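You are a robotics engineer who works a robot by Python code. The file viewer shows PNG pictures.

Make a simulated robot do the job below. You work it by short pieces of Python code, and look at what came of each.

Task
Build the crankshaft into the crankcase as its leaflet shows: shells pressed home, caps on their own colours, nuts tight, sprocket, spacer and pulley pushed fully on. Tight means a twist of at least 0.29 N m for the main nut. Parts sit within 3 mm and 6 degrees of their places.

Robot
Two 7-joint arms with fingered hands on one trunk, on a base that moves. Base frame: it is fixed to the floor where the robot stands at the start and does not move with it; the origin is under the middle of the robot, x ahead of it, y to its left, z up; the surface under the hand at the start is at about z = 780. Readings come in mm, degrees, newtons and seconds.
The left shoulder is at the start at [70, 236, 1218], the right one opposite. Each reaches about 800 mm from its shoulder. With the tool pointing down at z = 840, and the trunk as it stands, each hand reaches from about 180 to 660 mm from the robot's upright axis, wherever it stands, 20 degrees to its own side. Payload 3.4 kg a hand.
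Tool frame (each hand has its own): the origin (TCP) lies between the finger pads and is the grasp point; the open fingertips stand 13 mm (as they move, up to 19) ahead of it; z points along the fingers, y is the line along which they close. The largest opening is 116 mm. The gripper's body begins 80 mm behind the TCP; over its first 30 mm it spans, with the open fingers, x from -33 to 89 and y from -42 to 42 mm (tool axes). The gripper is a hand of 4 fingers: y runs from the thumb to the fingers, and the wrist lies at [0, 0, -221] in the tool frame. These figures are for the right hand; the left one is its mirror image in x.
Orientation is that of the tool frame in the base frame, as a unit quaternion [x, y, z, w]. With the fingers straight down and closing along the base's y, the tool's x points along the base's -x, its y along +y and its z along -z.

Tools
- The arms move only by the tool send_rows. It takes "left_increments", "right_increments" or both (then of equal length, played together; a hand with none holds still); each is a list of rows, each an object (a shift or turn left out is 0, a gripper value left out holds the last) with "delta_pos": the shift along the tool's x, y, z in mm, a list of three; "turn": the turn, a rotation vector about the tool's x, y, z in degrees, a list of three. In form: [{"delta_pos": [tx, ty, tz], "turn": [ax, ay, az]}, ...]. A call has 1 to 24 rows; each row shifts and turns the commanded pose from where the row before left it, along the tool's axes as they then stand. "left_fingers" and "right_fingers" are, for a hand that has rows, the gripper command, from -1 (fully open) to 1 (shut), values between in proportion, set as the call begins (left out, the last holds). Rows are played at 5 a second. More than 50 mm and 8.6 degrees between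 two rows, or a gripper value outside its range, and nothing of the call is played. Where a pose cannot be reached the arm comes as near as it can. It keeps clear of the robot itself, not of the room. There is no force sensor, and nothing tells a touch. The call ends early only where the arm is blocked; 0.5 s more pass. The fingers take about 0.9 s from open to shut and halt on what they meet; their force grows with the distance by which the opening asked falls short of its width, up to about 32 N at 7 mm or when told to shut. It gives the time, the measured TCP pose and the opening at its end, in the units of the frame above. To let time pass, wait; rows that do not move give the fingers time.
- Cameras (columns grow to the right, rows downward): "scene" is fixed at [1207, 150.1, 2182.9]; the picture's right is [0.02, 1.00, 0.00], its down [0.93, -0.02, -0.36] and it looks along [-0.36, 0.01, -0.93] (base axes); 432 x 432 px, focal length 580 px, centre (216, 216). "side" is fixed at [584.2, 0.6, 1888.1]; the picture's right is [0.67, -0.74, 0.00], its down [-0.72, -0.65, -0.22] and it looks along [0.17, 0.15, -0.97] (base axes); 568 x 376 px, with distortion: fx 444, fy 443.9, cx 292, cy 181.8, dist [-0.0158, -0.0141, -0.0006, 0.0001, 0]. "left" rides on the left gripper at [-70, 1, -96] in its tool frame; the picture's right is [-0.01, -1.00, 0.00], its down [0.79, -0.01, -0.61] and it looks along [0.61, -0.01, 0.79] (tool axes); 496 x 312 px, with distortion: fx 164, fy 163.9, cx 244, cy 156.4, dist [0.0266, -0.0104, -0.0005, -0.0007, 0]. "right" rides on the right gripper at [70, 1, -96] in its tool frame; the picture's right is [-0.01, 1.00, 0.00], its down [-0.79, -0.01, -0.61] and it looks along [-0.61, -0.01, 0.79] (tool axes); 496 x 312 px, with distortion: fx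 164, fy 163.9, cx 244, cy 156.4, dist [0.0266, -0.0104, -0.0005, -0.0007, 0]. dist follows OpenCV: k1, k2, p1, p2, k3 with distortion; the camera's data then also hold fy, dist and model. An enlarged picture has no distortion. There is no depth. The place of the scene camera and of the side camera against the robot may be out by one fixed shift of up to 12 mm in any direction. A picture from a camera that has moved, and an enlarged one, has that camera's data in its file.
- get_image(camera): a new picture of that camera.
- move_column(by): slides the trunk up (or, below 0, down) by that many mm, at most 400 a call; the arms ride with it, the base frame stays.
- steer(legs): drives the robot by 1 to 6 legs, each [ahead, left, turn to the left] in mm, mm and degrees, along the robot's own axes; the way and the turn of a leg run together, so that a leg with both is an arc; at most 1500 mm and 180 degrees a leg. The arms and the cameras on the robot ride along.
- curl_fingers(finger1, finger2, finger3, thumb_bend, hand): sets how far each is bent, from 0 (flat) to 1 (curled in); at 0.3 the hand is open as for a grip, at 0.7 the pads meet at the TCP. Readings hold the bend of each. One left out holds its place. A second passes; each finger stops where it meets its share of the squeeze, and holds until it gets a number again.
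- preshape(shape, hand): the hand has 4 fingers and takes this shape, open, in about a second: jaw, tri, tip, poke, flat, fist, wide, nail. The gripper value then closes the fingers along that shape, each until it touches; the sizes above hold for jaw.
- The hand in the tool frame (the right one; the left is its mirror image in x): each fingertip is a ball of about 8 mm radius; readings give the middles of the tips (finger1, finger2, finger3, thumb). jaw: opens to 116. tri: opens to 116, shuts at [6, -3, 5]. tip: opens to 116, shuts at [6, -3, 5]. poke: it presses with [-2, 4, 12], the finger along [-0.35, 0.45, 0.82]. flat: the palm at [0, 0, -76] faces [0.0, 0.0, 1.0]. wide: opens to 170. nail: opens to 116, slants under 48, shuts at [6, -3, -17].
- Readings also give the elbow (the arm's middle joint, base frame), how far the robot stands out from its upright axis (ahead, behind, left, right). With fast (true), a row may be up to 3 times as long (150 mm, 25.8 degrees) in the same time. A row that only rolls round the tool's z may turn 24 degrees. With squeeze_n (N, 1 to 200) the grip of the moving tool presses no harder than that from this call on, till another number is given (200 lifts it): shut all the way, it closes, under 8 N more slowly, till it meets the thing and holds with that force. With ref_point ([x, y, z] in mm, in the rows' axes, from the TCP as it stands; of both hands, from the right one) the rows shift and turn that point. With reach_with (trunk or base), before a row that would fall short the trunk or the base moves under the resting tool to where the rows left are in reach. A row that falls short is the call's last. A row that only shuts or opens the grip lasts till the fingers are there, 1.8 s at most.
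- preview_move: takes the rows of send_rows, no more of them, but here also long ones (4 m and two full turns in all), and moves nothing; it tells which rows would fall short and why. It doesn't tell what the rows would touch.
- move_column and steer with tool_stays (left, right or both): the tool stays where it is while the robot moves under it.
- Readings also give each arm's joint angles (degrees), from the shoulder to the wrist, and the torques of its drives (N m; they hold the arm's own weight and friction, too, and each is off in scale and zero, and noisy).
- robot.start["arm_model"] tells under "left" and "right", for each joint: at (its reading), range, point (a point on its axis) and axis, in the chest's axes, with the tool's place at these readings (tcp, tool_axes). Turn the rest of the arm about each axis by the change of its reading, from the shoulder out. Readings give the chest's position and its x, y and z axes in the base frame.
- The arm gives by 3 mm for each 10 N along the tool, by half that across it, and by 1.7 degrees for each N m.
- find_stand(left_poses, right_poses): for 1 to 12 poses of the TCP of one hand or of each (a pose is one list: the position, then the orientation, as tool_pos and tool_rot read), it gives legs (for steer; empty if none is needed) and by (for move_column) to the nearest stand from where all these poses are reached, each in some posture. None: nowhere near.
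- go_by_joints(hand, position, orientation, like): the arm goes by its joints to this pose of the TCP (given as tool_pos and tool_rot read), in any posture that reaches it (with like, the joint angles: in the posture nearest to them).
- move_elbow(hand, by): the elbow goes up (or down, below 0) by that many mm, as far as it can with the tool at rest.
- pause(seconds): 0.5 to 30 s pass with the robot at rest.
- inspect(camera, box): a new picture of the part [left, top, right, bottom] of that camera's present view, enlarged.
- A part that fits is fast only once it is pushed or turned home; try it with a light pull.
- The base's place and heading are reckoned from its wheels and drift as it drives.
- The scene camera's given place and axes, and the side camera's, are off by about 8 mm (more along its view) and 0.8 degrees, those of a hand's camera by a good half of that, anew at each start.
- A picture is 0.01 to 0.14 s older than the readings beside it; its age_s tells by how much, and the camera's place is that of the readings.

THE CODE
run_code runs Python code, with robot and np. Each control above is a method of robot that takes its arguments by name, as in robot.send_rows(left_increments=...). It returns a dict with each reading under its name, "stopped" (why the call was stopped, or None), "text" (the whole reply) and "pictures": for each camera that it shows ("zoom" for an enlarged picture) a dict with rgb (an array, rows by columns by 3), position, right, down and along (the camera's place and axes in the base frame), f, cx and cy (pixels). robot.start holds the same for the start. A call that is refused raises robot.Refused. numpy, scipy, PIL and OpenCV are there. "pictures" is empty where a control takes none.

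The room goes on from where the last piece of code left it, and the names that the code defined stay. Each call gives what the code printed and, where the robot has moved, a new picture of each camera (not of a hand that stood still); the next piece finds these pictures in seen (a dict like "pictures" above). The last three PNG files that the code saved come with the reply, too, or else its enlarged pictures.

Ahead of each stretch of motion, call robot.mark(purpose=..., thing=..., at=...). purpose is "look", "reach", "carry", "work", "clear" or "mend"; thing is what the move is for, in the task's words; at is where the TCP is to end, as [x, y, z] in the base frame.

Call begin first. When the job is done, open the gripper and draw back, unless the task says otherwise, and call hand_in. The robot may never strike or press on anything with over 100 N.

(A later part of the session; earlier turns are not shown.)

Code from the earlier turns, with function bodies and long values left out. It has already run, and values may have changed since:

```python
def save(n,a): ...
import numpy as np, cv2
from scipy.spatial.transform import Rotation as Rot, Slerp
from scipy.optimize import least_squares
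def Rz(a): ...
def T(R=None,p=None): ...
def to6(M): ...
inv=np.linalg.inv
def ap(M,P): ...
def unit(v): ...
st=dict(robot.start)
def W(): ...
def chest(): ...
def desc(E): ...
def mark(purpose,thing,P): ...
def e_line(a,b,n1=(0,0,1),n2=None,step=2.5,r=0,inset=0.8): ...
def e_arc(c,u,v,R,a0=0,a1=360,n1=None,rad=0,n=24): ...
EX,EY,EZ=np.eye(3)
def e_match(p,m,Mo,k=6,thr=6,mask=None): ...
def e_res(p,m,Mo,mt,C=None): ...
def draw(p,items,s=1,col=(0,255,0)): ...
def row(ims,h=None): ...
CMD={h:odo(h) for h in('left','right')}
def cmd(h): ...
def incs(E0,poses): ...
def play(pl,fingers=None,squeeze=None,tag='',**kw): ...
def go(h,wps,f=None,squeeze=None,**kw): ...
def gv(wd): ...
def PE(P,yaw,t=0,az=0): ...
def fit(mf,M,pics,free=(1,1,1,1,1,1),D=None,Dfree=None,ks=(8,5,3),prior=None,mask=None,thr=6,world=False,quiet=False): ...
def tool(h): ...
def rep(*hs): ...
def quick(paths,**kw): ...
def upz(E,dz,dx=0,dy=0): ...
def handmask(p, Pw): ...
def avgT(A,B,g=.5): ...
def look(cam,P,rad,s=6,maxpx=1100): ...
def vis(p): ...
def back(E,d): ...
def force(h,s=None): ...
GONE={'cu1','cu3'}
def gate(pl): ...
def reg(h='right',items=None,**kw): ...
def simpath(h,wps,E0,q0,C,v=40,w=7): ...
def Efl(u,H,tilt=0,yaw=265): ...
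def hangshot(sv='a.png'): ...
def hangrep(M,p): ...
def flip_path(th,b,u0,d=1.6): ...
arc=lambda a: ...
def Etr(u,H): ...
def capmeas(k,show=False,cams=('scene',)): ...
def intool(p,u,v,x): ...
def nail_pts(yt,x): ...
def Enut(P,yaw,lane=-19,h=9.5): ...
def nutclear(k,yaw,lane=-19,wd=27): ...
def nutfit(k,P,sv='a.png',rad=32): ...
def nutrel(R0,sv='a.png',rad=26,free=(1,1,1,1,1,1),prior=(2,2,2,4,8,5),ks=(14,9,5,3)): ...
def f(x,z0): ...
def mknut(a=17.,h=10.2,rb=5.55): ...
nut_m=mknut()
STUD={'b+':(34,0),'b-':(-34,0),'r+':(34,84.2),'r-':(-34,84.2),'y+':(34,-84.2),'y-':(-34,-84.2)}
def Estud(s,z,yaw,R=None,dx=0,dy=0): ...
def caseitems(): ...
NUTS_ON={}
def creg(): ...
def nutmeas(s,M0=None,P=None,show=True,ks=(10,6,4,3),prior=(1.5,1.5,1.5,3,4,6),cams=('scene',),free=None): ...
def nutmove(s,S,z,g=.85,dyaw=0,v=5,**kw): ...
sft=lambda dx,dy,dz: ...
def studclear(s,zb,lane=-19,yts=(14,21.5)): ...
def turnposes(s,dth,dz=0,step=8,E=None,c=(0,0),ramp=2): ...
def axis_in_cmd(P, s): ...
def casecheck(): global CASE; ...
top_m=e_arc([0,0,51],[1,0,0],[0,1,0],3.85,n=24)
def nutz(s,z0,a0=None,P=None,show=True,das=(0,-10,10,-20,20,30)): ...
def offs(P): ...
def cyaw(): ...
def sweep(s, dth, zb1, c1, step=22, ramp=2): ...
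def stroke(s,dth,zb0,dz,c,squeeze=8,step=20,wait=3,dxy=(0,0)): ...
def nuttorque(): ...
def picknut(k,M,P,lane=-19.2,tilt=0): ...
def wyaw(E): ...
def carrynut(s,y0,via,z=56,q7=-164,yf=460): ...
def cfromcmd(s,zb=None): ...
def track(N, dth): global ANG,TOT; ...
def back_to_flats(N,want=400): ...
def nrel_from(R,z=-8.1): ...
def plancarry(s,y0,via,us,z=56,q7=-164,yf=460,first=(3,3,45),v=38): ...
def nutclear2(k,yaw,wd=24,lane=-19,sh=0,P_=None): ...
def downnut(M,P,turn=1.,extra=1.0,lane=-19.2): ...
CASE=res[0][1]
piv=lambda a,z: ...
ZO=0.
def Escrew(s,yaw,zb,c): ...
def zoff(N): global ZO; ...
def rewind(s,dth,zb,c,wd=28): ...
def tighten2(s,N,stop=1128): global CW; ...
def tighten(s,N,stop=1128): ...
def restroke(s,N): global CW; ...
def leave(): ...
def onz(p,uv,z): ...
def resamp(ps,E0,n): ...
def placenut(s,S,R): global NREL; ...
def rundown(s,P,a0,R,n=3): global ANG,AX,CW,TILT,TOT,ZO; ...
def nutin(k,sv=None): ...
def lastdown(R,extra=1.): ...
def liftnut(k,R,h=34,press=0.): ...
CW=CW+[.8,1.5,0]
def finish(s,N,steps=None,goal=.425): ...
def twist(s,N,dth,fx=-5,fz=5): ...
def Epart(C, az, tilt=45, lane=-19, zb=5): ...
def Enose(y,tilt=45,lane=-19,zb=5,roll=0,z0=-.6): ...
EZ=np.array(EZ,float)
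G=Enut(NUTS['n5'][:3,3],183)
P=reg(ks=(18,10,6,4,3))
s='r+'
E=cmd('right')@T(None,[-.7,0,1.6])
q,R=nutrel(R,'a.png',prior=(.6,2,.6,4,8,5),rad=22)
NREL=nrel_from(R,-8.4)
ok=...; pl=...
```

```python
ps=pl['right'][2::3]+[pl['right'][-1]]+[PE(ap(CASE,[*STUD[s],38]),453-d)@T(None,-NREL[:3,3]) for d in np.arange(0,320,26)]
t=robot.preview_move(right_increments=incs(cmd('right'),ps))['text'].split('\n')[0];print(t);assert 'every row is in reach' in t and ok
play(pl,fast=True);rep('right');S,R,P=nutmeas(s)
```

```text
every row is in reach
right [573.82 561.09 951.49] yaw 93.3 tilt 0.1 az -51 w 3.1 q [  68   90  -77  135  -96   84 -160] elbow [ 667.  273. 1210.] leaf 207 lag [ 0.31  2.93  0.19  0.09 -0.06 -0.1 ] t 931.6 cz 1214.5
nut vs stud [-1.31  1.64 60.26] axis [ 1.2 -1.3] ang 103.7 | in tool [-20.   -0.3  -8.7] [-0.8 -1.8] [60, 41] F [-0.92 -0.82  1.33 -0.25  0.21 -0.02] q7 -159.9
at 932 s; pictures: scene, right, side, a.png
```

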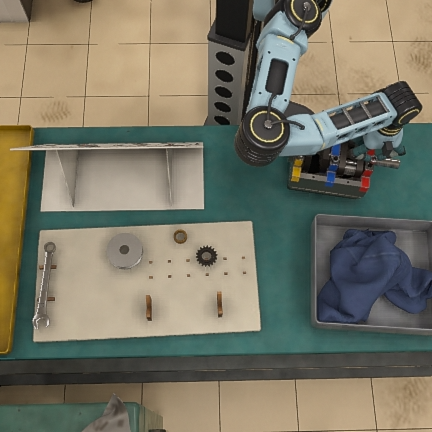

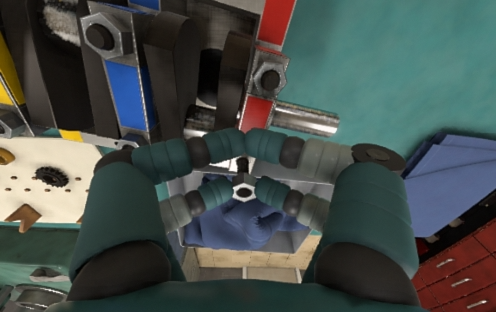

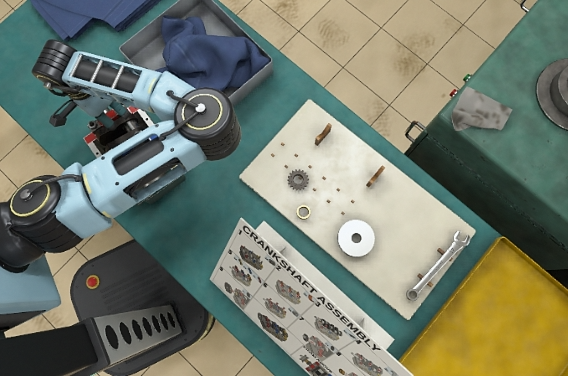

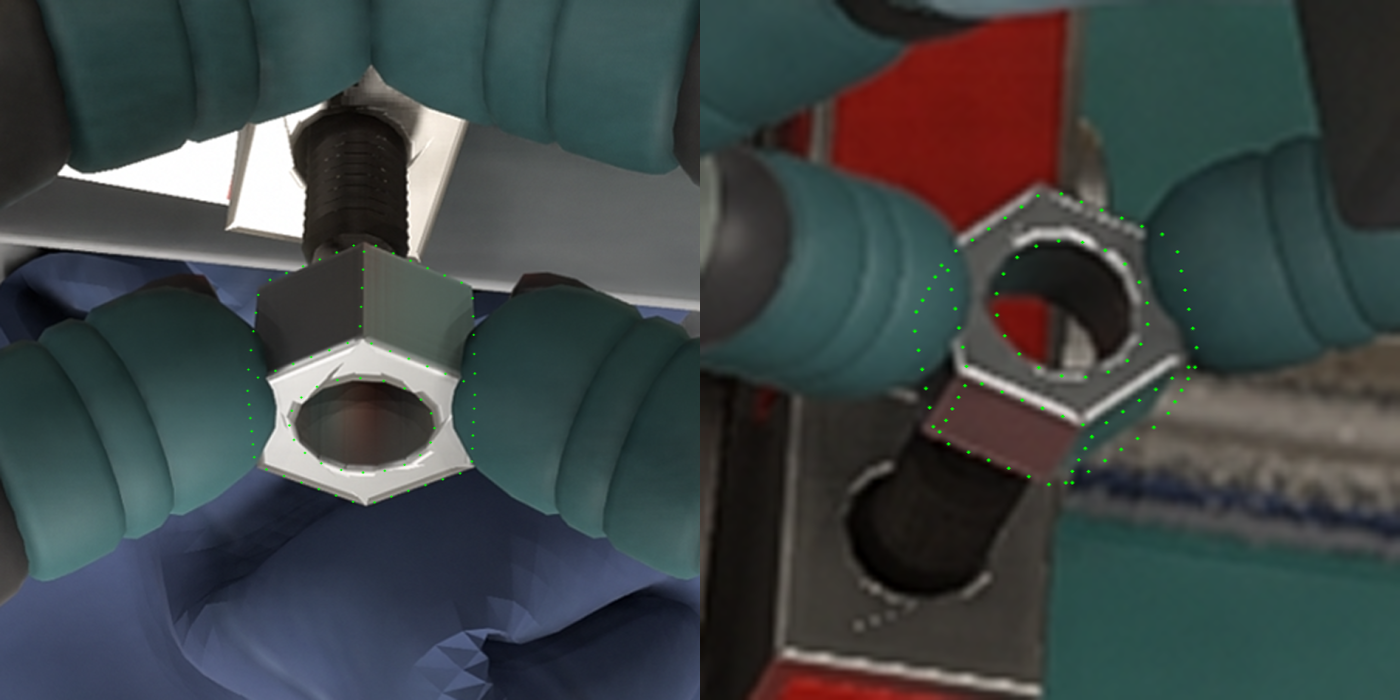

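```python
S[1,3]-=.5;S,R,P=placenut(s,S,R)
```

```text
nut vs stud [ 0.2  -0.69 53.16] axis [ 1.5 -0.5] ang 101.9 | in tool [-19.4  -0.6  -9.2] [-1.1 -1.1] [57, 52] F [-0.52 -1.03 -0.19 -0.3   0.15 -0.02] q7 -160.2
nut vs stud [ 0.78 -0.33 46.14] axis [ 4.  -0.1] ang 102.7 | in tool [-19.4  -0.4  -8.7] [-3.8 -1. ] [60, 44] F [ 0.58 -1.77  0.31 -0.34 -0.25  0.01] q7 -160.3
nut vs stud [ 0.15  0.55 40.15] axis [ 0.5 -1. ] ang 101.9 | in tool [-20.1  -0.1  -9.3] [-0.4 -1.5] [56, 41] F [1.11 0.39 4.1  0.45 0.   0.03] q7 -159.9
at 935 s; pictures: scene, right, side, a.png
```

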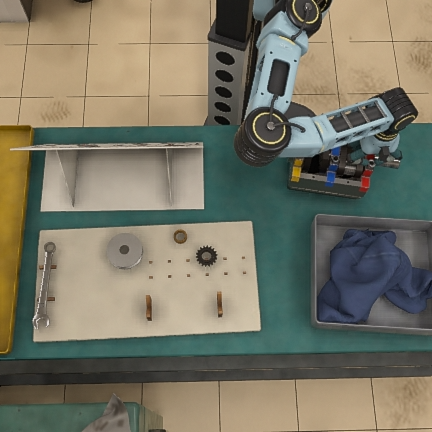

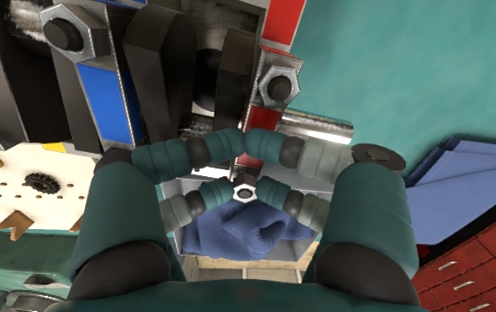

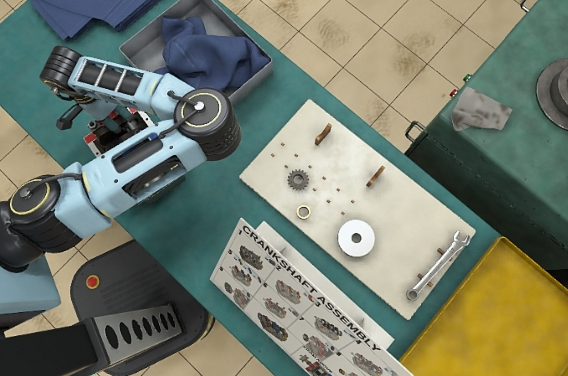

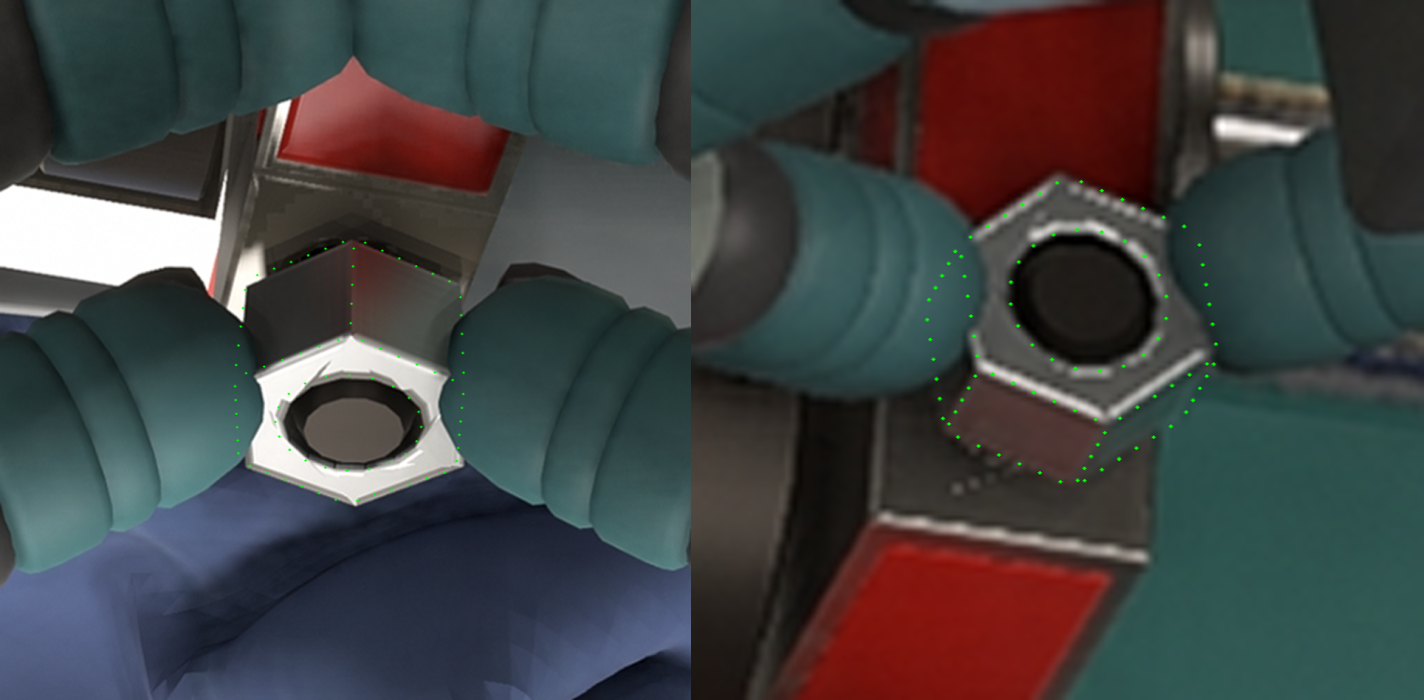

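```python
N=rundown(s,P,101.9,R)
```

```text
c [ 0.1 -0.5  0. ] -0.9
nut z 38.64 ang 23.2 vs hand 3.6 (hand 139.6) n 45 18 tip shift [0.1 0.6] | ball z [46.4 47.3] | axis in tool [-19.6  -0.3] F [ 1.61  0.74 -0.15  0.15  0.18  0.08] q7 162.3 t7 0.16
   total 319  expected z 38.97
nut z 38.48 ang 23.3 vs hand -0.1 (hand 83.4) n 65 22 tip shift [-1.  1.] | ball z [48.3 47.8] | axis in tool [-21.1   0.9] F [ 0.94  0.85 -0.13  0.26 -0.18 -0.03] q7 -142.3 t7 0.05
nut z 37.22 ang 25.0 vs hand 9.2 (hand 135.8) n 50 24 tip shift [-0.5  0.3] | ball z [45.5 45.7] | axis in tool [-19.   -0.1] F [ 2.16 -2.05  0.96  0.06 -0.09  0.11] q7 164.2 t7 0.19
   total 617  expected z 37.73
right [579.42 548.54 928.74] yaw 125.6 tilt 2.9 az -143 w 3.8 q [ 42  92 -56 133 -96  79 164] elbow [ 663.  266. 1213.] leaf 205 lag [-1.3   1.22 -0.94  0.08 -0.12 -0.03] t 950.9 cz 1213.0
nut z 37.21 ang 25.7 vs hand 0.3 (hand 85.4) n 62 23 tip shift [-0.9  1.2] | ball z [47.9 48.8] | axis in tool [-19.3   0.4] F [ 0.26  1.4  -0.18  0.44  0.03 -0.07] q7 -144.6 t7 0.01
nut z 36.06 ang 22.2 vs hand 6.7 (hand 135.5) n 45 21 tip shift [-0.5  0.8] | ball z [45.6 45.5] | axis in tool [-18.8   0.3] F [ 0.23  0.79 -1.49  0.19 -0.19  0.1 ] q7 164.2 t7 0.18
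   total 920  expected z 36.47
right [579.64 548.56 928.49] yaw 125.5 tilt 3.2 az -142 w 3.7 q [ 31  93 -45 133 -95  79 164] elbow [ 666.  266. 1216.] leaf 208 lag [-1.05  1.01 -1.6   0.13  0.18 -0.27] t 962.0 cz 1212.7
at 962 s; pictures: scene, right, side, a.png
```

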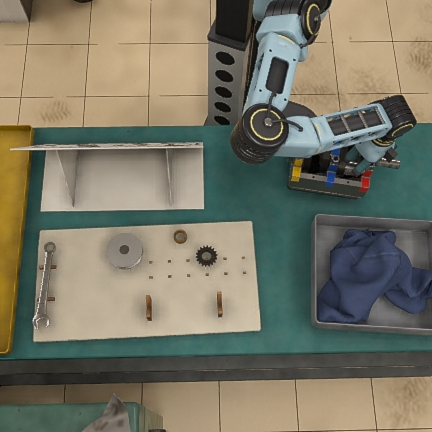

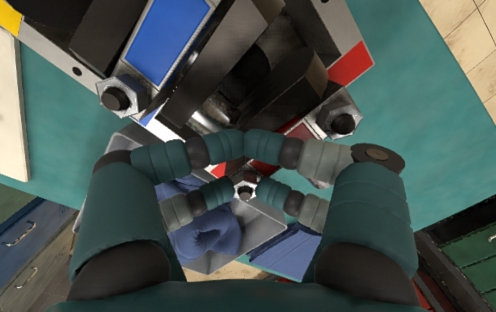

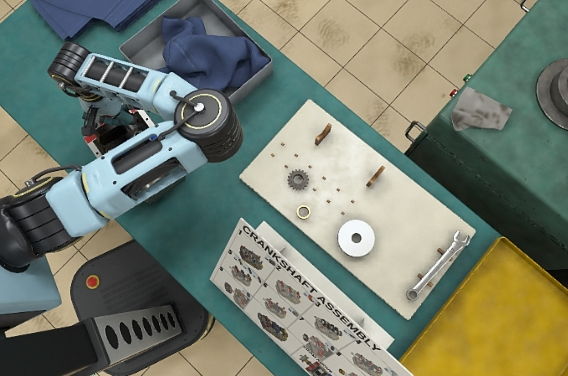

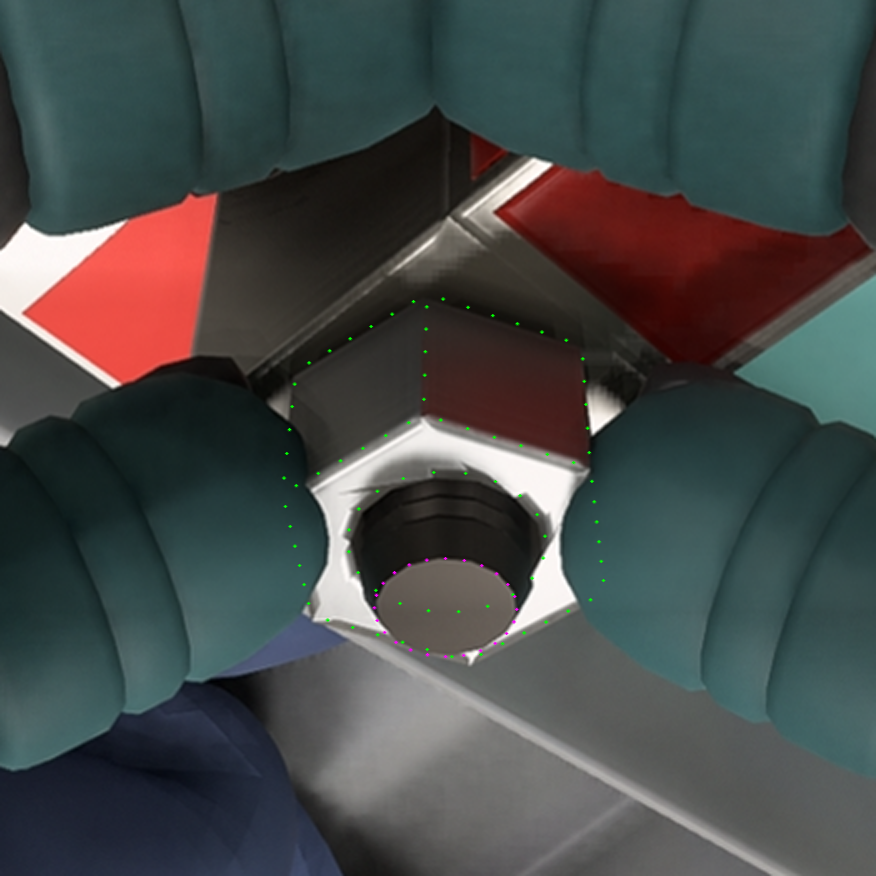

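```python
casecheck()
r=rewind(s,back_to_flats(N,260),46.6,CW);assert not r.get('stopped')
N=nutz(s,N['z'],show=False);zoff(N)
d=N['ax']-[-18.8,-.3];assert np.abs(d).max()<3.2,d
E=cmd('right')@T(None,[*(.85*d),max(0,N['zb']-45.5)]);E2=E@T(None,[0,0,1.6]);CM=CMD['right'].copy();CMD['right']=inv(W())@E2;c,z0=cfromcmd(s);CW=(CW+c)/2
dth=100;ps=sweep(s,-dth,z0-.5,CW,12);CMD['right']=CM
r=play({'right':[E]*3+[avgT(E,E2,.5),E2]+ps},{'right':1},200,fast=True);assert not r.get('stopped')
N=nutz(s,35.9);track(N,dth);print('   T %.2f'%nuttorque())
```

```text
case moved [ 0.11  0.26 -0.16]
nut z 36.43 ang 23.3 vs hand 0.8 (hand 22.5) n 63 20 tip shift [ 0.2 -0.1] | ball z [45.4 46.1] | axis in tool [-18.3  -2. ] F [ 1.61  0.64  0.75  0.13 -0.41  0.03] q7 -82.6 t7 0.11
nut z 36.14 ang 43.5 vs hand 0.9 (hand -77.4) n 31 18 tip shift [ 0.4 -0.3] | ball z [44.7 43.4] | axis in tool [-18.1  -0.1] F [-0.74  0.81  3.47  0.05  0.22  0.07] q7 15.7 t7 0.15
   total 1018  expected z 36.06
   T 0.08
at 971 s; pictures: scene, right, side, a.png
```

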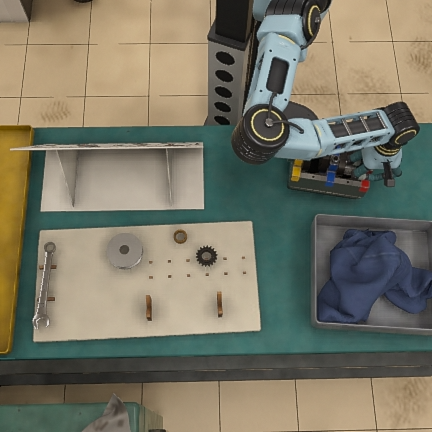

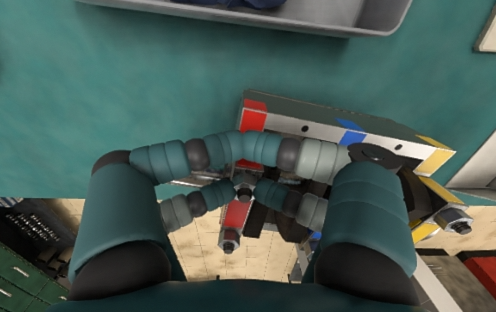

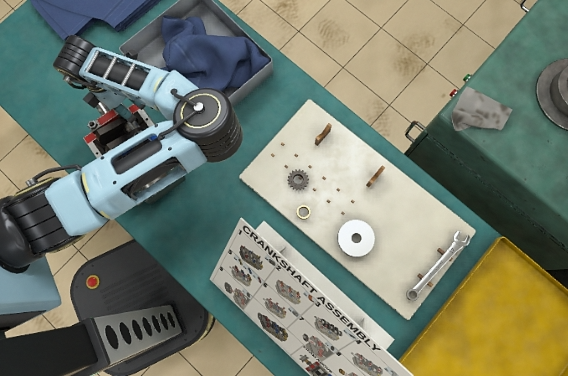

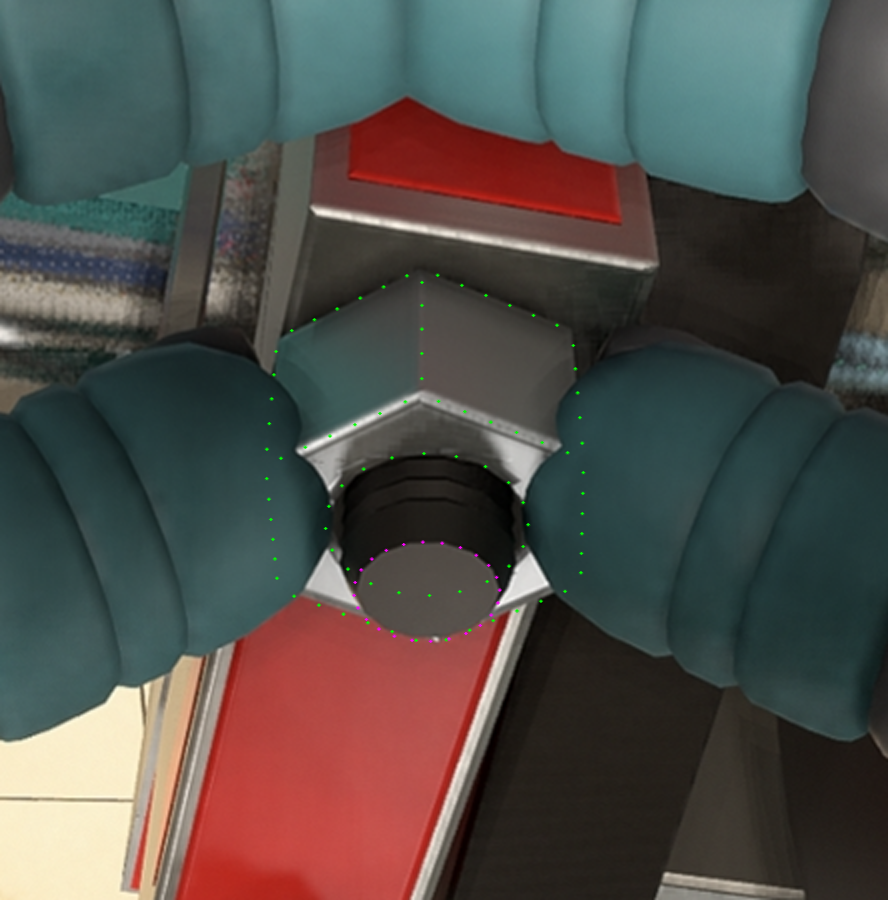

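```python
c=axis_in_cmd(N['P'],s);dth=80
ps=turnposes(s,dth,0,step=12,c=c,ramp=2);ps=[upz(e,min(1,(i+1)/3)*1.1) for i,e in enumerate(ps)]
r=play({'right':ps},fast=True);assert not r.get('stopped')
N=nutz(s,35.9,show=False);track(N,dth);N['T']=nuttorque();print('   T %.2f'%N['T'])
for it in range(8):
    t=N['T']
    if t>.425 or N['zb']>47 or N['da']>14.5 or abs(N['ax'][0]+18.9)>2: break
    N=twist(s,N,16 if t<.13 else 10 if t<.25 else 7 if t<.33 else 4,fx=-3.5,fz=4.5)
casecheck()
```

```text
nut z 35.79 ang 26.4 vs hand 3.6 (hand -157.2) n 23 16 tip shift [-0.3 -1.1] | ball z [45.6 44.3] | axis in tool [-18.7  -0. ] F [-2.53 -1.24 -1.55  0.01  0.29  0.17] q7 96.1 t7 0.25
   total 1096  expected z 35.74
   T 0.15
nut z 35.68 ang 2.7 vs hand -10.1 (hand -167.2) n 19 13 tip shift [-0.4 -1. ] | ball z [45.3 43.9] | axis in tool [-18.6  -0.1] F [ 0.26 -2.44  0.43 -0.18 -0.14  0.2 ] q7 106.2 t7 0.28
   total 1119  expected z 35.64
   T 0.16 adv 23.7
nut z 35.57 ang 13.5 vs hand 10.6 (hand -177.0) n 30 12 tip shift [-1.3 -0.7] | ball z [44.4 43.3] | axis in tool [-17.8   0.1] F [-2.16 -3.37  3.4  -0.2  -0.13  0.29] q7 116.0 t7 0.37
   total 1108  expected z 35.68
   T 0.23 adv -10.8
nut z 36.02 ang 9.4 vs hand 16.2 (hand 173.2) n 22 12 tip shift [-0.4 -0.2] | ball z [43.7 43. ] | axis in tool [-16.6   0.4] F [-5.4  -1.49  5.62  0.17  0.26  0.4 ] q7 126.1 t7 0.48
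   total 1113  expected z 35.66
   T 0.37 adv 4.1
case moved [-0.75  0.23 -0.71]
at 977 s; pictures: scene, right, side, a.png
```

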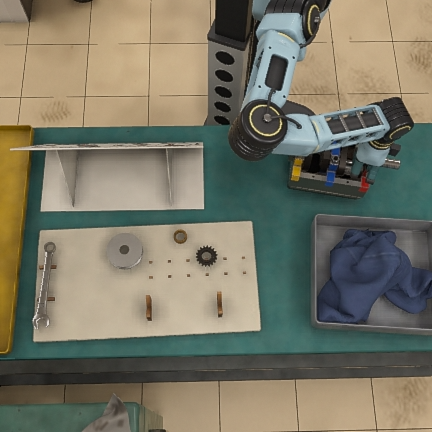

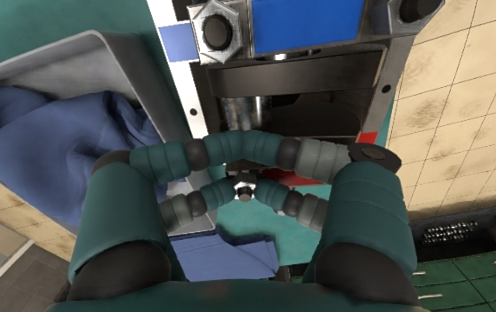

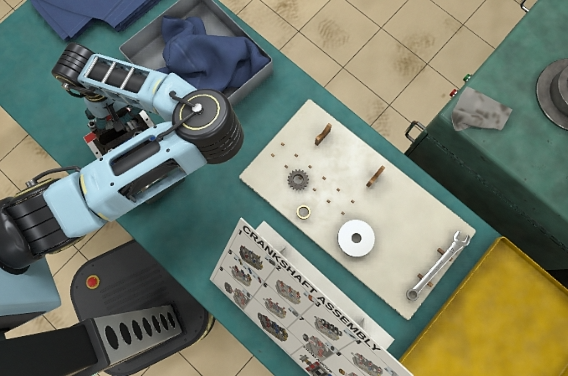

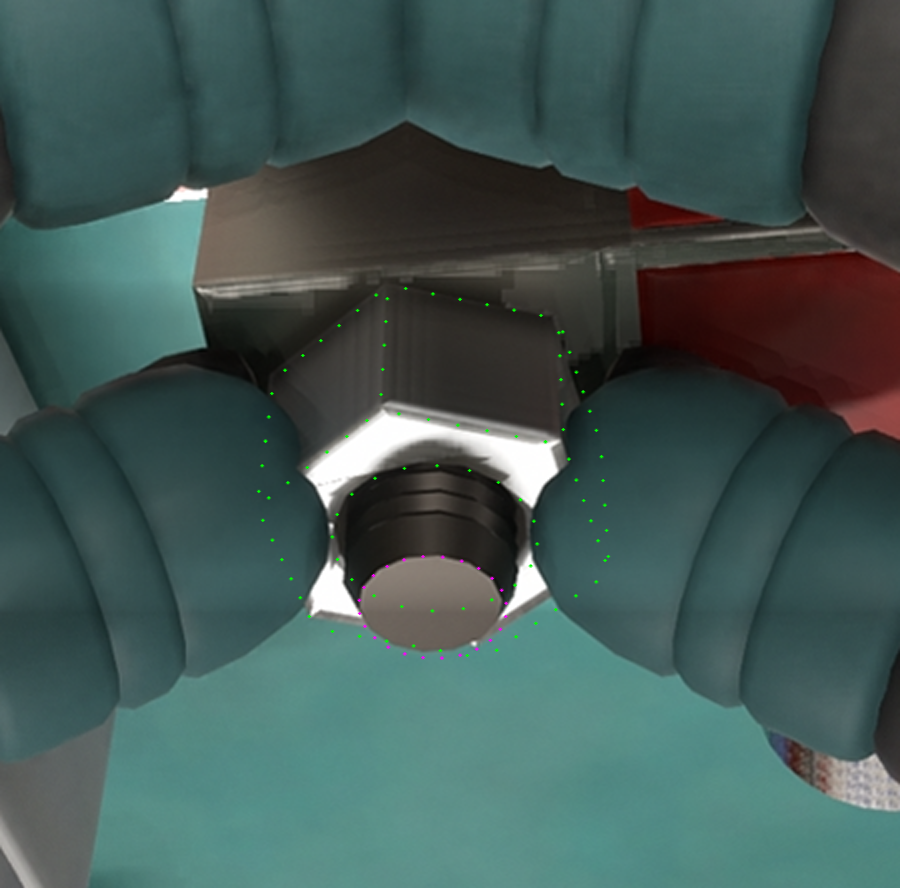

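```python
N=nutz(s,35.8,a0=9.4,show=False);Ec=cmd('right');c_,z_=cfromcmd(s);print(c_,z_,CW,ZO)
E1=upz(Ec,2.5);E2=upz(E1,3)
G=Escrew(s,cyaw()+N['da']+3,46.4+ZO,CW);print(to6(inv(E2)@G).round(1))
play({'right':[E1,E2,avgT(E2,upz(G,3),.5),upz(G,2.5),upz(G,1),G]},{'right':gv(27)},fast=True);casecheck();N=nutz(s,35.7,a0=10.5);zoff(N)
ANG=N['a'];d=N['ax']-[-18.8,-.3];assert np.abs(d).max()<3.2 and abs(N['da']+3)<4
E=cmd('right')@T(None,[*(.9*d),max(0,N['zb']-45.2)]);E2=E@T(None,[0,0,1.4])
play({'right':[E]*4+[avgT(E,E2,.5),E2,E2,E2]},{'right':1},200);N=nutz(s,35.7,a0=N['a'],show=False);print('T %.2f'%nuttorque())
N=twist(s,N,11,fx=-2.5,fz=4.5)
for dth in(5,4,3):
    if N['T']>.42 or N['zb']>47 or N['da']>14.5 or abs(N['ax'][0]+18.9)>2.2: break
    N=twist(s,N,dth,fx=-3,fz=5)
casecheck()
```

```text
nut z 36.43 ang 5.9 vs hand 12.0 (hand 174.0) n 21 11 tip shift [0. 0.] | ball z [43.5 42.4] | axis in tool [-15.7   0.4] F [-5.4  -1.49  5.62  0.17  0.26  0.4 ] q7 126.1 t7 0.48
[2.33 2.26 0.  ] 38.90445613053535 [0.68 0.15 0.  ] -2.173149317842217
[  1.7  -4.    0.3   0.8   0.  -15. ]
case moved [-0.26  0.04 -0.13]
nut z 34.58 ang 11.4 vs hand 3.2 (hand -171.7) n 42 11 tip shift [0. 0.] | ball z [44.  42.6] | axis in tool [-18.5   0.3] F [-0.6   0.74 -0.12  0.24  0.18  0.02] q7 112.0 t7 0.1
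Traceback (most recent call last):
  File "code370", line 5, in <module>
    ANG=N['a'];d=N['ax']-[-18.8,-.3];assert np.abs(d).max()<3.2 and abs(N['da']+3)<4
                                            ^^^^^^^^^^^^^^^^^^^^^^^^^^^^^^^^^^^^^^^^
AssertionError
at 979 s; pictures: scene, right, side, a.png
```

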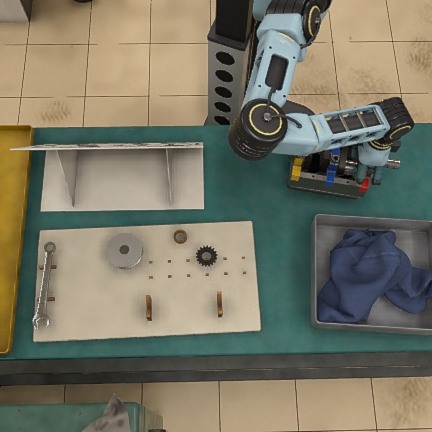

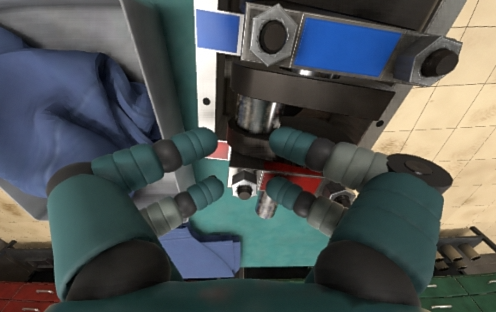

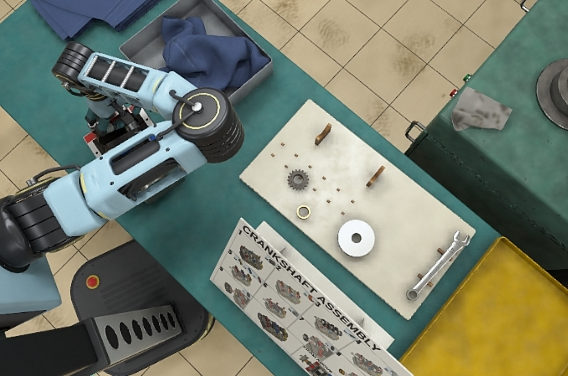

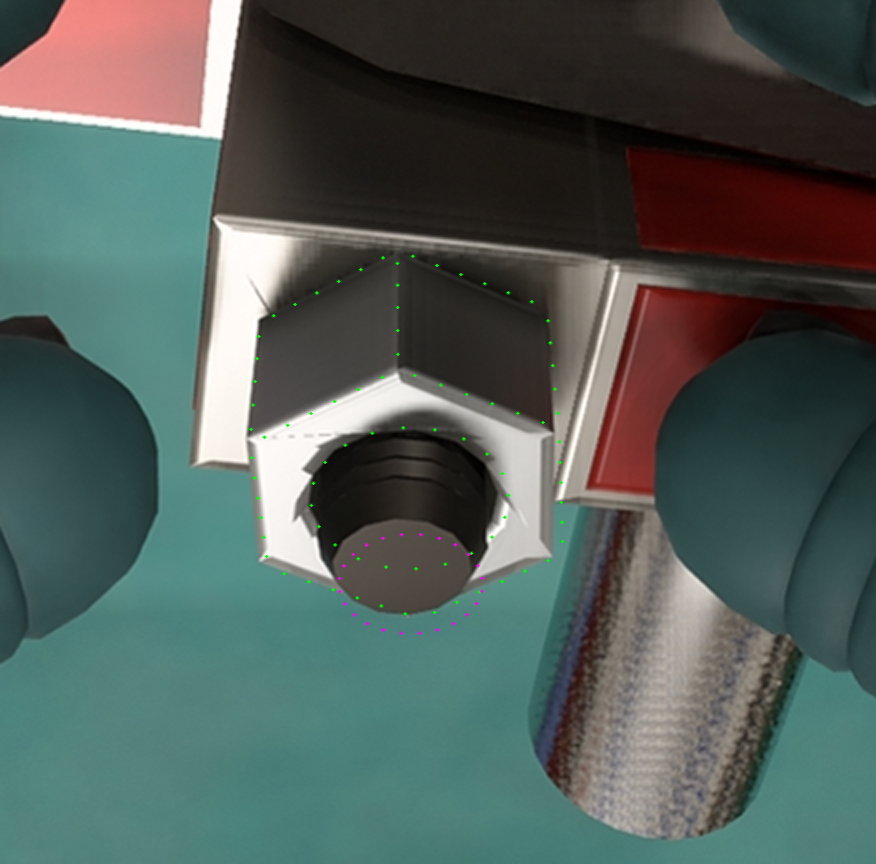

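```python
def nut2(a0,show=True,R0=None):
    Et=tool('right');q=look('right',ap(Et,[-19,0,-13]),22);E=vis(q);Rw=E[:3,:3].T@CASE[:3,:3];mod=np.vstack([nut_m,np.c_[top_m[:,:3]-[0,0,35.7],top_m[:,3:]]])
    res=[]
    for da in(0,-8,8):
      for dz in(-1.5,0,1.5):
        x=np.array([-19,-.3,-8+dz,a0+da]);G=lambda y:E@T(Rw@Rz(y[3]),y[:3])
        for k in(16,9,5,3):
            mt=e_match(q,mod,G(x),k,5,handmask);x=least_squares(lambda y:np.r_[e_res(q,mod,G(y),mt),(y[2]+8)*.3],x,loss='cauchy',f_scale=max(1.2,k/4)).x
        res.append((len(e_match(q,mod,G(x),2,5,handmask)[0]),x))
    n,x=max(res,key=lambda r:r[0]);M=G(x);tp=ap(inv(M)@E,np.array(st['right_fingertips']));ty=np.degrees(np.arctan2(Rw.T[1,1],Rw.T[0,1]));da=(x[3]-ty+30)%60-30;ax=ap(inv(E)@M,[0,0,9.3])
    print('n',n,'ang %.1f vs hand %.1f'%(x[3]%60,da),'axis in tool',ax.round(1),'ball z',(tp[1:3,2]+35.7).round(1),'F',force('right').round(2),'T %.2f'%nuttorque())
    if show: save('a.png',draw(q,[(mod,M)],2))
    return dict(a=x[3],da=da,ax=ax[:2],zb=tp[1:3,2].mean()+35.7,T=nuttorque())
N=nut2(11.4)
```

```text
n 58 ang 9.0 vs hand 0.7 axis in tool [-18.5  -0.1 -17.4] ball z [45.  43.5] F [-0.6   0.74 -0.12  0.24  0.18  0.02] T 0.03
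at 979 s; pictures: a.png
```

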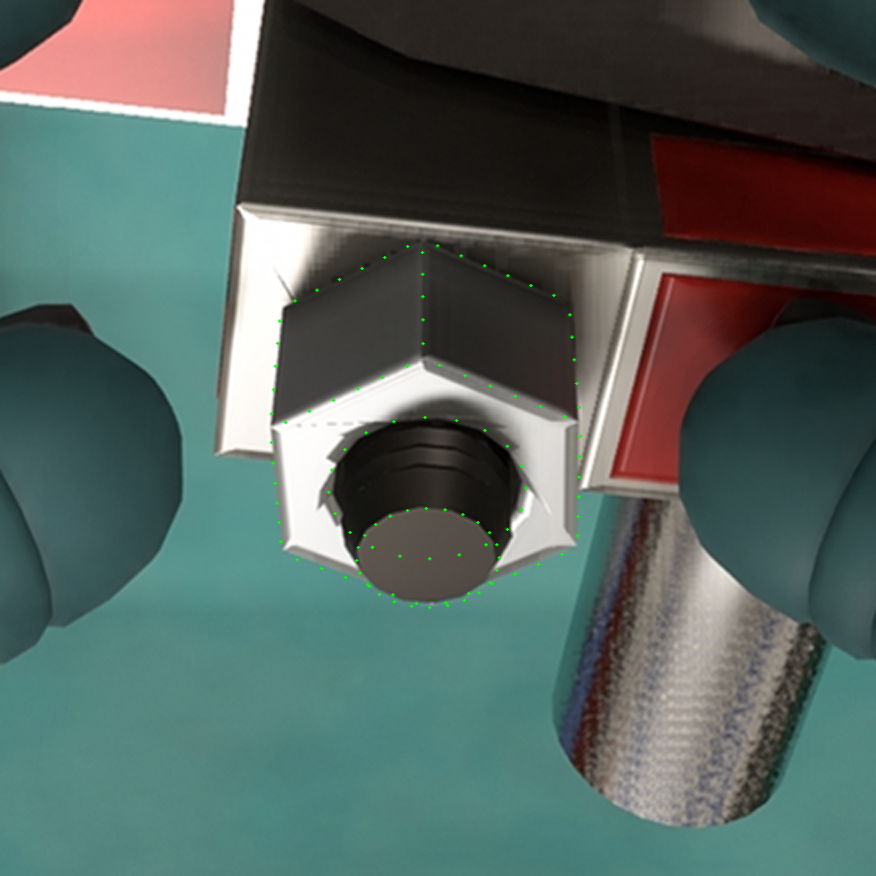

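```python
def spin(E,a,dz=0,dx=0):
    p_=ap(E,[-19.3,-.3,-17.6]);return T(None,p_+[0,0,dz]+E[:3,0]*dx*[1,1,0])@T(Rz(a))@T(None,-p_)@E
E=spin(cmd('right'),3.5);E2=upz(E,-1.6)
play({'right':[E]*4+[avgT(E,E2,.5),E2,E2,E2]},{'right':1},200);N=nut2(9,False)
for dth in(11,5,4,3):
    w=force('right');dz=-np.clip((5-w[2])/2.5,0,1.2);dx=np.clip((-2.5-w[0])/4.,-.6,.3);E=cmd('right');n=3 if dth>8 else 2
    play({'right':[spin(E,-dth*u,dz*u,dx*u) for u in np.arange(1,n+1)/n]});N=nut2(N['a']-1)
    if N['T']>.42 or N['zb']>47 or N['da']>15 or abs(N['ax'][0]+18.7)>2.5: break
```

```text
n 35 ang 9.8 vs hand -1.9 axis in tool [-16.4  -0.1 -21.2] ball z [42.6 43.2] F [-0.04 -0.32 -0.96  0.16  0.37 -0.05] T -0.06
n 33 ang 8.0 vs hand 7.0 axis in tool [-17.5  -0.2 -20. ] ball z [43.8 44.5] F [-2.31 -0.14  0.63 -0.29  0.08  0.29] T 0.29
n 36 ang 6.6 vs hand 9.9 axis in tool [-18.4  -0.2 -19.5] ball z [44.4 45. ] F [ 0.7   0.91  3.49 -0.06 -0.09  0.32] T 0.34
n 37 ang 4.8 vs hand 12.3 axis in tool [-18.8  -0.3 -18.9] ball z [44.9 45.5] F [-0.2   2.83  6.86  0.01 -0.2   0.38] T 0.43
at 985 s; pictures: scene, right, side, a.png
```

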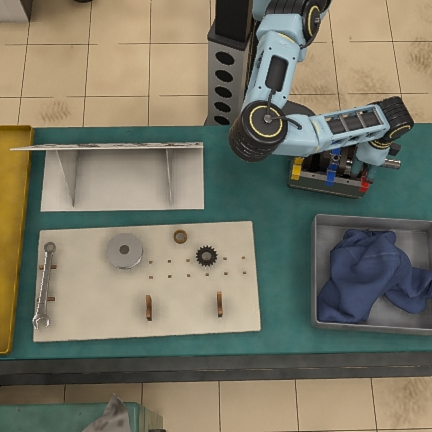

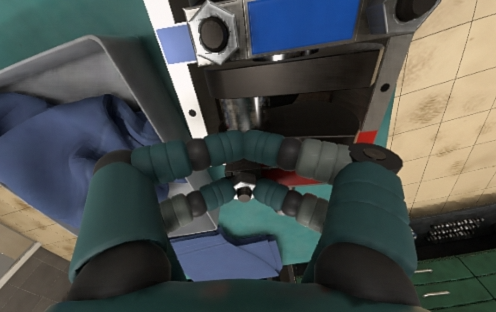

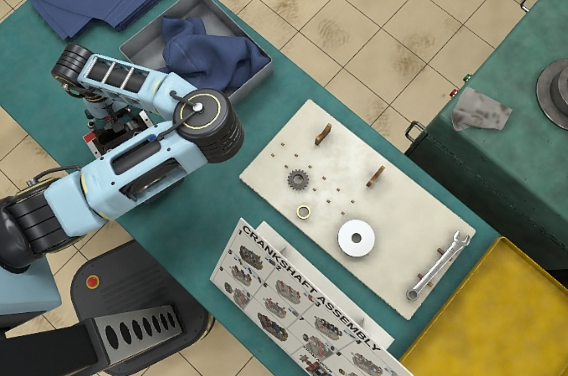

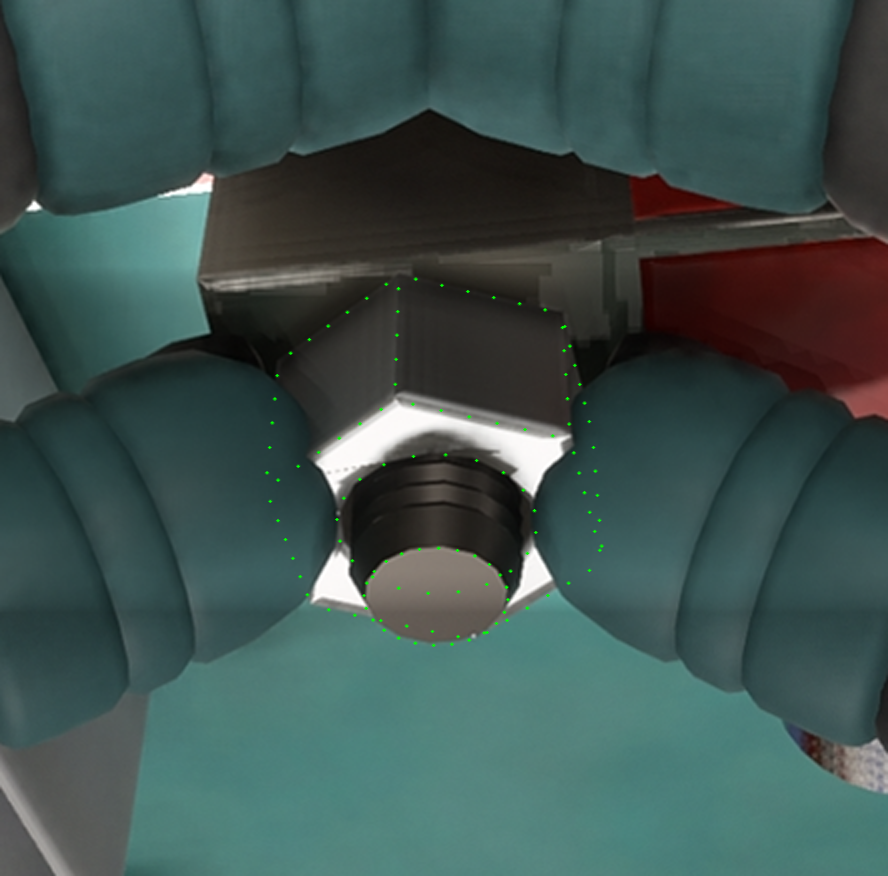

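```python
E=cmd('right');play({'right':[spin(E,-2.5*u) for u in(.5,1)]});N=nut2(N['a']-1);NUTS_ON['r+']=N['a']%60;rep('right')
```

```text
n 34 ang 3.7 vs hand 13.6 axis in tool [-19.4  -0.3 -18.3] ball z [45.6 46.2] F [-3.46  2.51  7.18  0.2   0.41  0.38] T 0.43
right [588.21 543.06 926.13] yaw 158.8 tilt 2.4 az -111 w 3.7 q [ 24  94 -39 133 -96  78 131] elbow [ 663.  263. 1225.] leaf 213 lag [-1.76  1.   -3.06  0.05 -0.63 -0.95] t 986.1 cz 1212.3
at 986 s; pictures: scene, side, a.png
```

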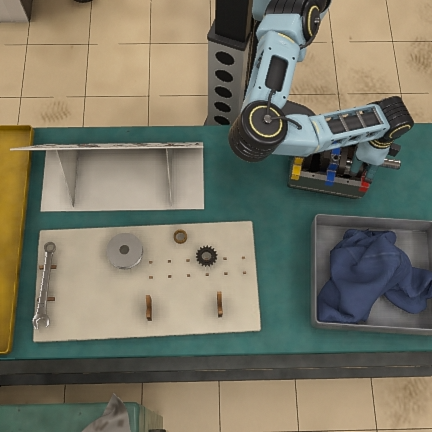

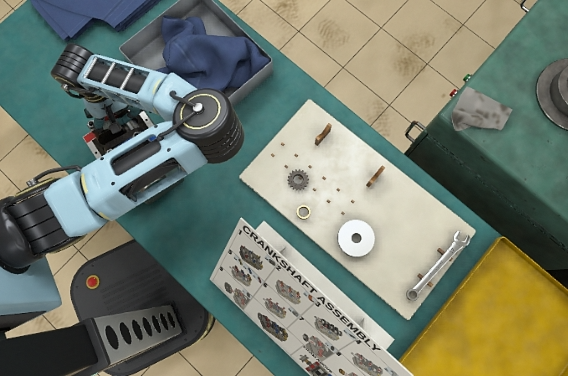

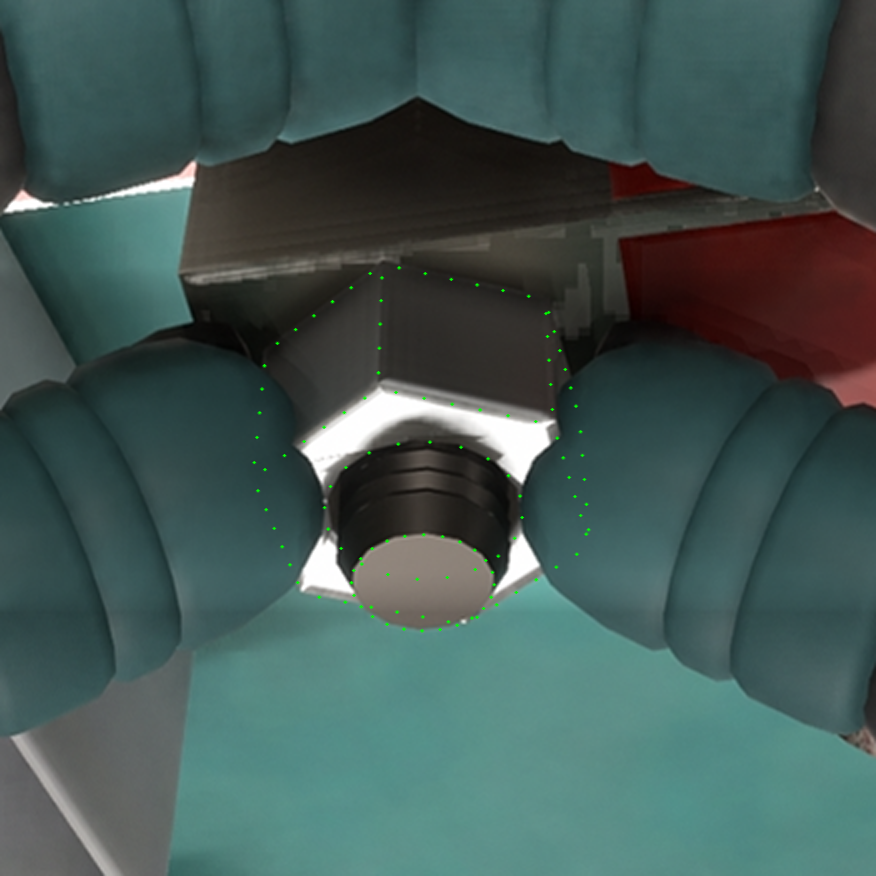

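```python
def spr_model(Rt=26.5,Rr=22.0,Rh=17.,Ri=12.4,H=14.,z0=2.75,z1=11.25,wt=1.1,wr=2.7):
    l=[e_arc([0,0,H/2],EX,EY,Ri,n1=EZ,n=36),e_arc([0,0,-H/2],EX,EY,Ri,n1=-EZ,n=36),e_arc([0,0,H/2],EX,EY,Rh,n1=EZ,rad=1,n=36),e_arc([0,0,-H/2],EX,EY,Rh,n1=-EZ,rad=1,n=36)]
    for k in range(18):
        Rk=Rz(20*k+10);zt=z1-H/2;nz=np.array([0,0,1.])
        for sg in(-1,1):
            for zz,n_ in((zt,nz),(z0-H/2,-nz)): l.append(e_line(Rk@[Rr,sg*wr,zz],Rk@[Rt,sg*wt,zz],n1=n_,n2=n_,step=1.6,inset=.8))
    return np.vstack(l)
spr_m=spr_model();fx=[look(c,np.array([771,165,797.]),36) for c in('scene','side')]
SPR=T(Rz(3.6),[770.4,165.6,797.]);SPR=fit(spr_m,SPR,fx,(1,1,0,0,0,1),ks=(8,5,3),quiet=True);print(SPR[:3,3],np.degrees(np.arctan2(SPR[1,0],SPR[0,0])))
save('a.png',row([draw(f,[(spr_m,SPR)],2) for f in fx],700))
az=np.degrees(np.arctan2(SPR[1,0],SPR[0,0]))+20-90;G=Epart([*SPR[:2,3],799.5],az);print(az,desc(G))
E0=upz(cmd('right'),46)
def mid(E0,E1,u,P): return T(avgT(E0,E1,u)[:3,:3],P)
wp=[(upz(E0,14,25,-15),25,8),(mid(E0,G,.5,[720,380,985]),40,8),(upz(back(G,70),25),36,8),(back(G,30),14,8),G]
q=simpath('right',wp,E0,None,chest())
N1=Enose(188)
def rollpath(G,N1,pts,us,sg=1,lane=-19):
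    out=[]
    for p_,u in zip(pts,us):
        z=unit(G[:3,2]*(1-u)+N1[:3,2]*u);A=Rot.from_rotvec(unit(np.cross(G[:3,2],z))*np.arccos(np.clip(G[:3,2]@z,-1,1))).as_matrix()@G[:3,:3]
        B=Rot.from_rotvec(unit(np.cross(G[:3,2],N1[:3,2]))*np.arccos(np.clip(G[:3,2]@N1[:3,2],-1,1))).as_matrix()@G[:3,:3]
        a=np.degrees(np.arctan2((B.T@N1[:3,:3])[1,0],(B.T@N1[:3,:3])[0,0]));a=a%360 if sg>0 else a%360-360
        out.append(T(A@Rz(a*u),p_)@T(None,[-lane,0,-5]))
    return out
for sg in(1,-1):
    mids=rollpath(G,N1,[[765,230,890],[740,380,950],[700,540,960],[640,660,945]],[.05,.35,.65,.92],sg)
    q2=simpath('right',[(upz(G,30),10,8)]+[(e,36,12) for e in mids]+[(N1,20,8),(Enose(107),8,8)],G,q,chest())
```

```text
[770.78 165.36 797.  ] 4.3986441982470845
-65.60135580175292 [774.87 156.34 816.47] yaw 204.4 tilt 45.0 az -66
19 leaf 133 err 0.0 end [   9  107  -85  106 -126   55   76] [ 649.  240. 1266.] margin [75 23 62 11 38 32 43]
37 leaf 133 err 184.1 end [-64 145  26  91 134 -83 105] [ 617.  496. 1289.] margin [ 1  0 62 21 30  0  2]
36 leaf 133 err 73.0 end [-65 143  27  92 -48  83 -74] [ 622.  490. 1286.] margin [ 1  4 62 26 38  2 96]
at 986 s; pictures: a.png
```

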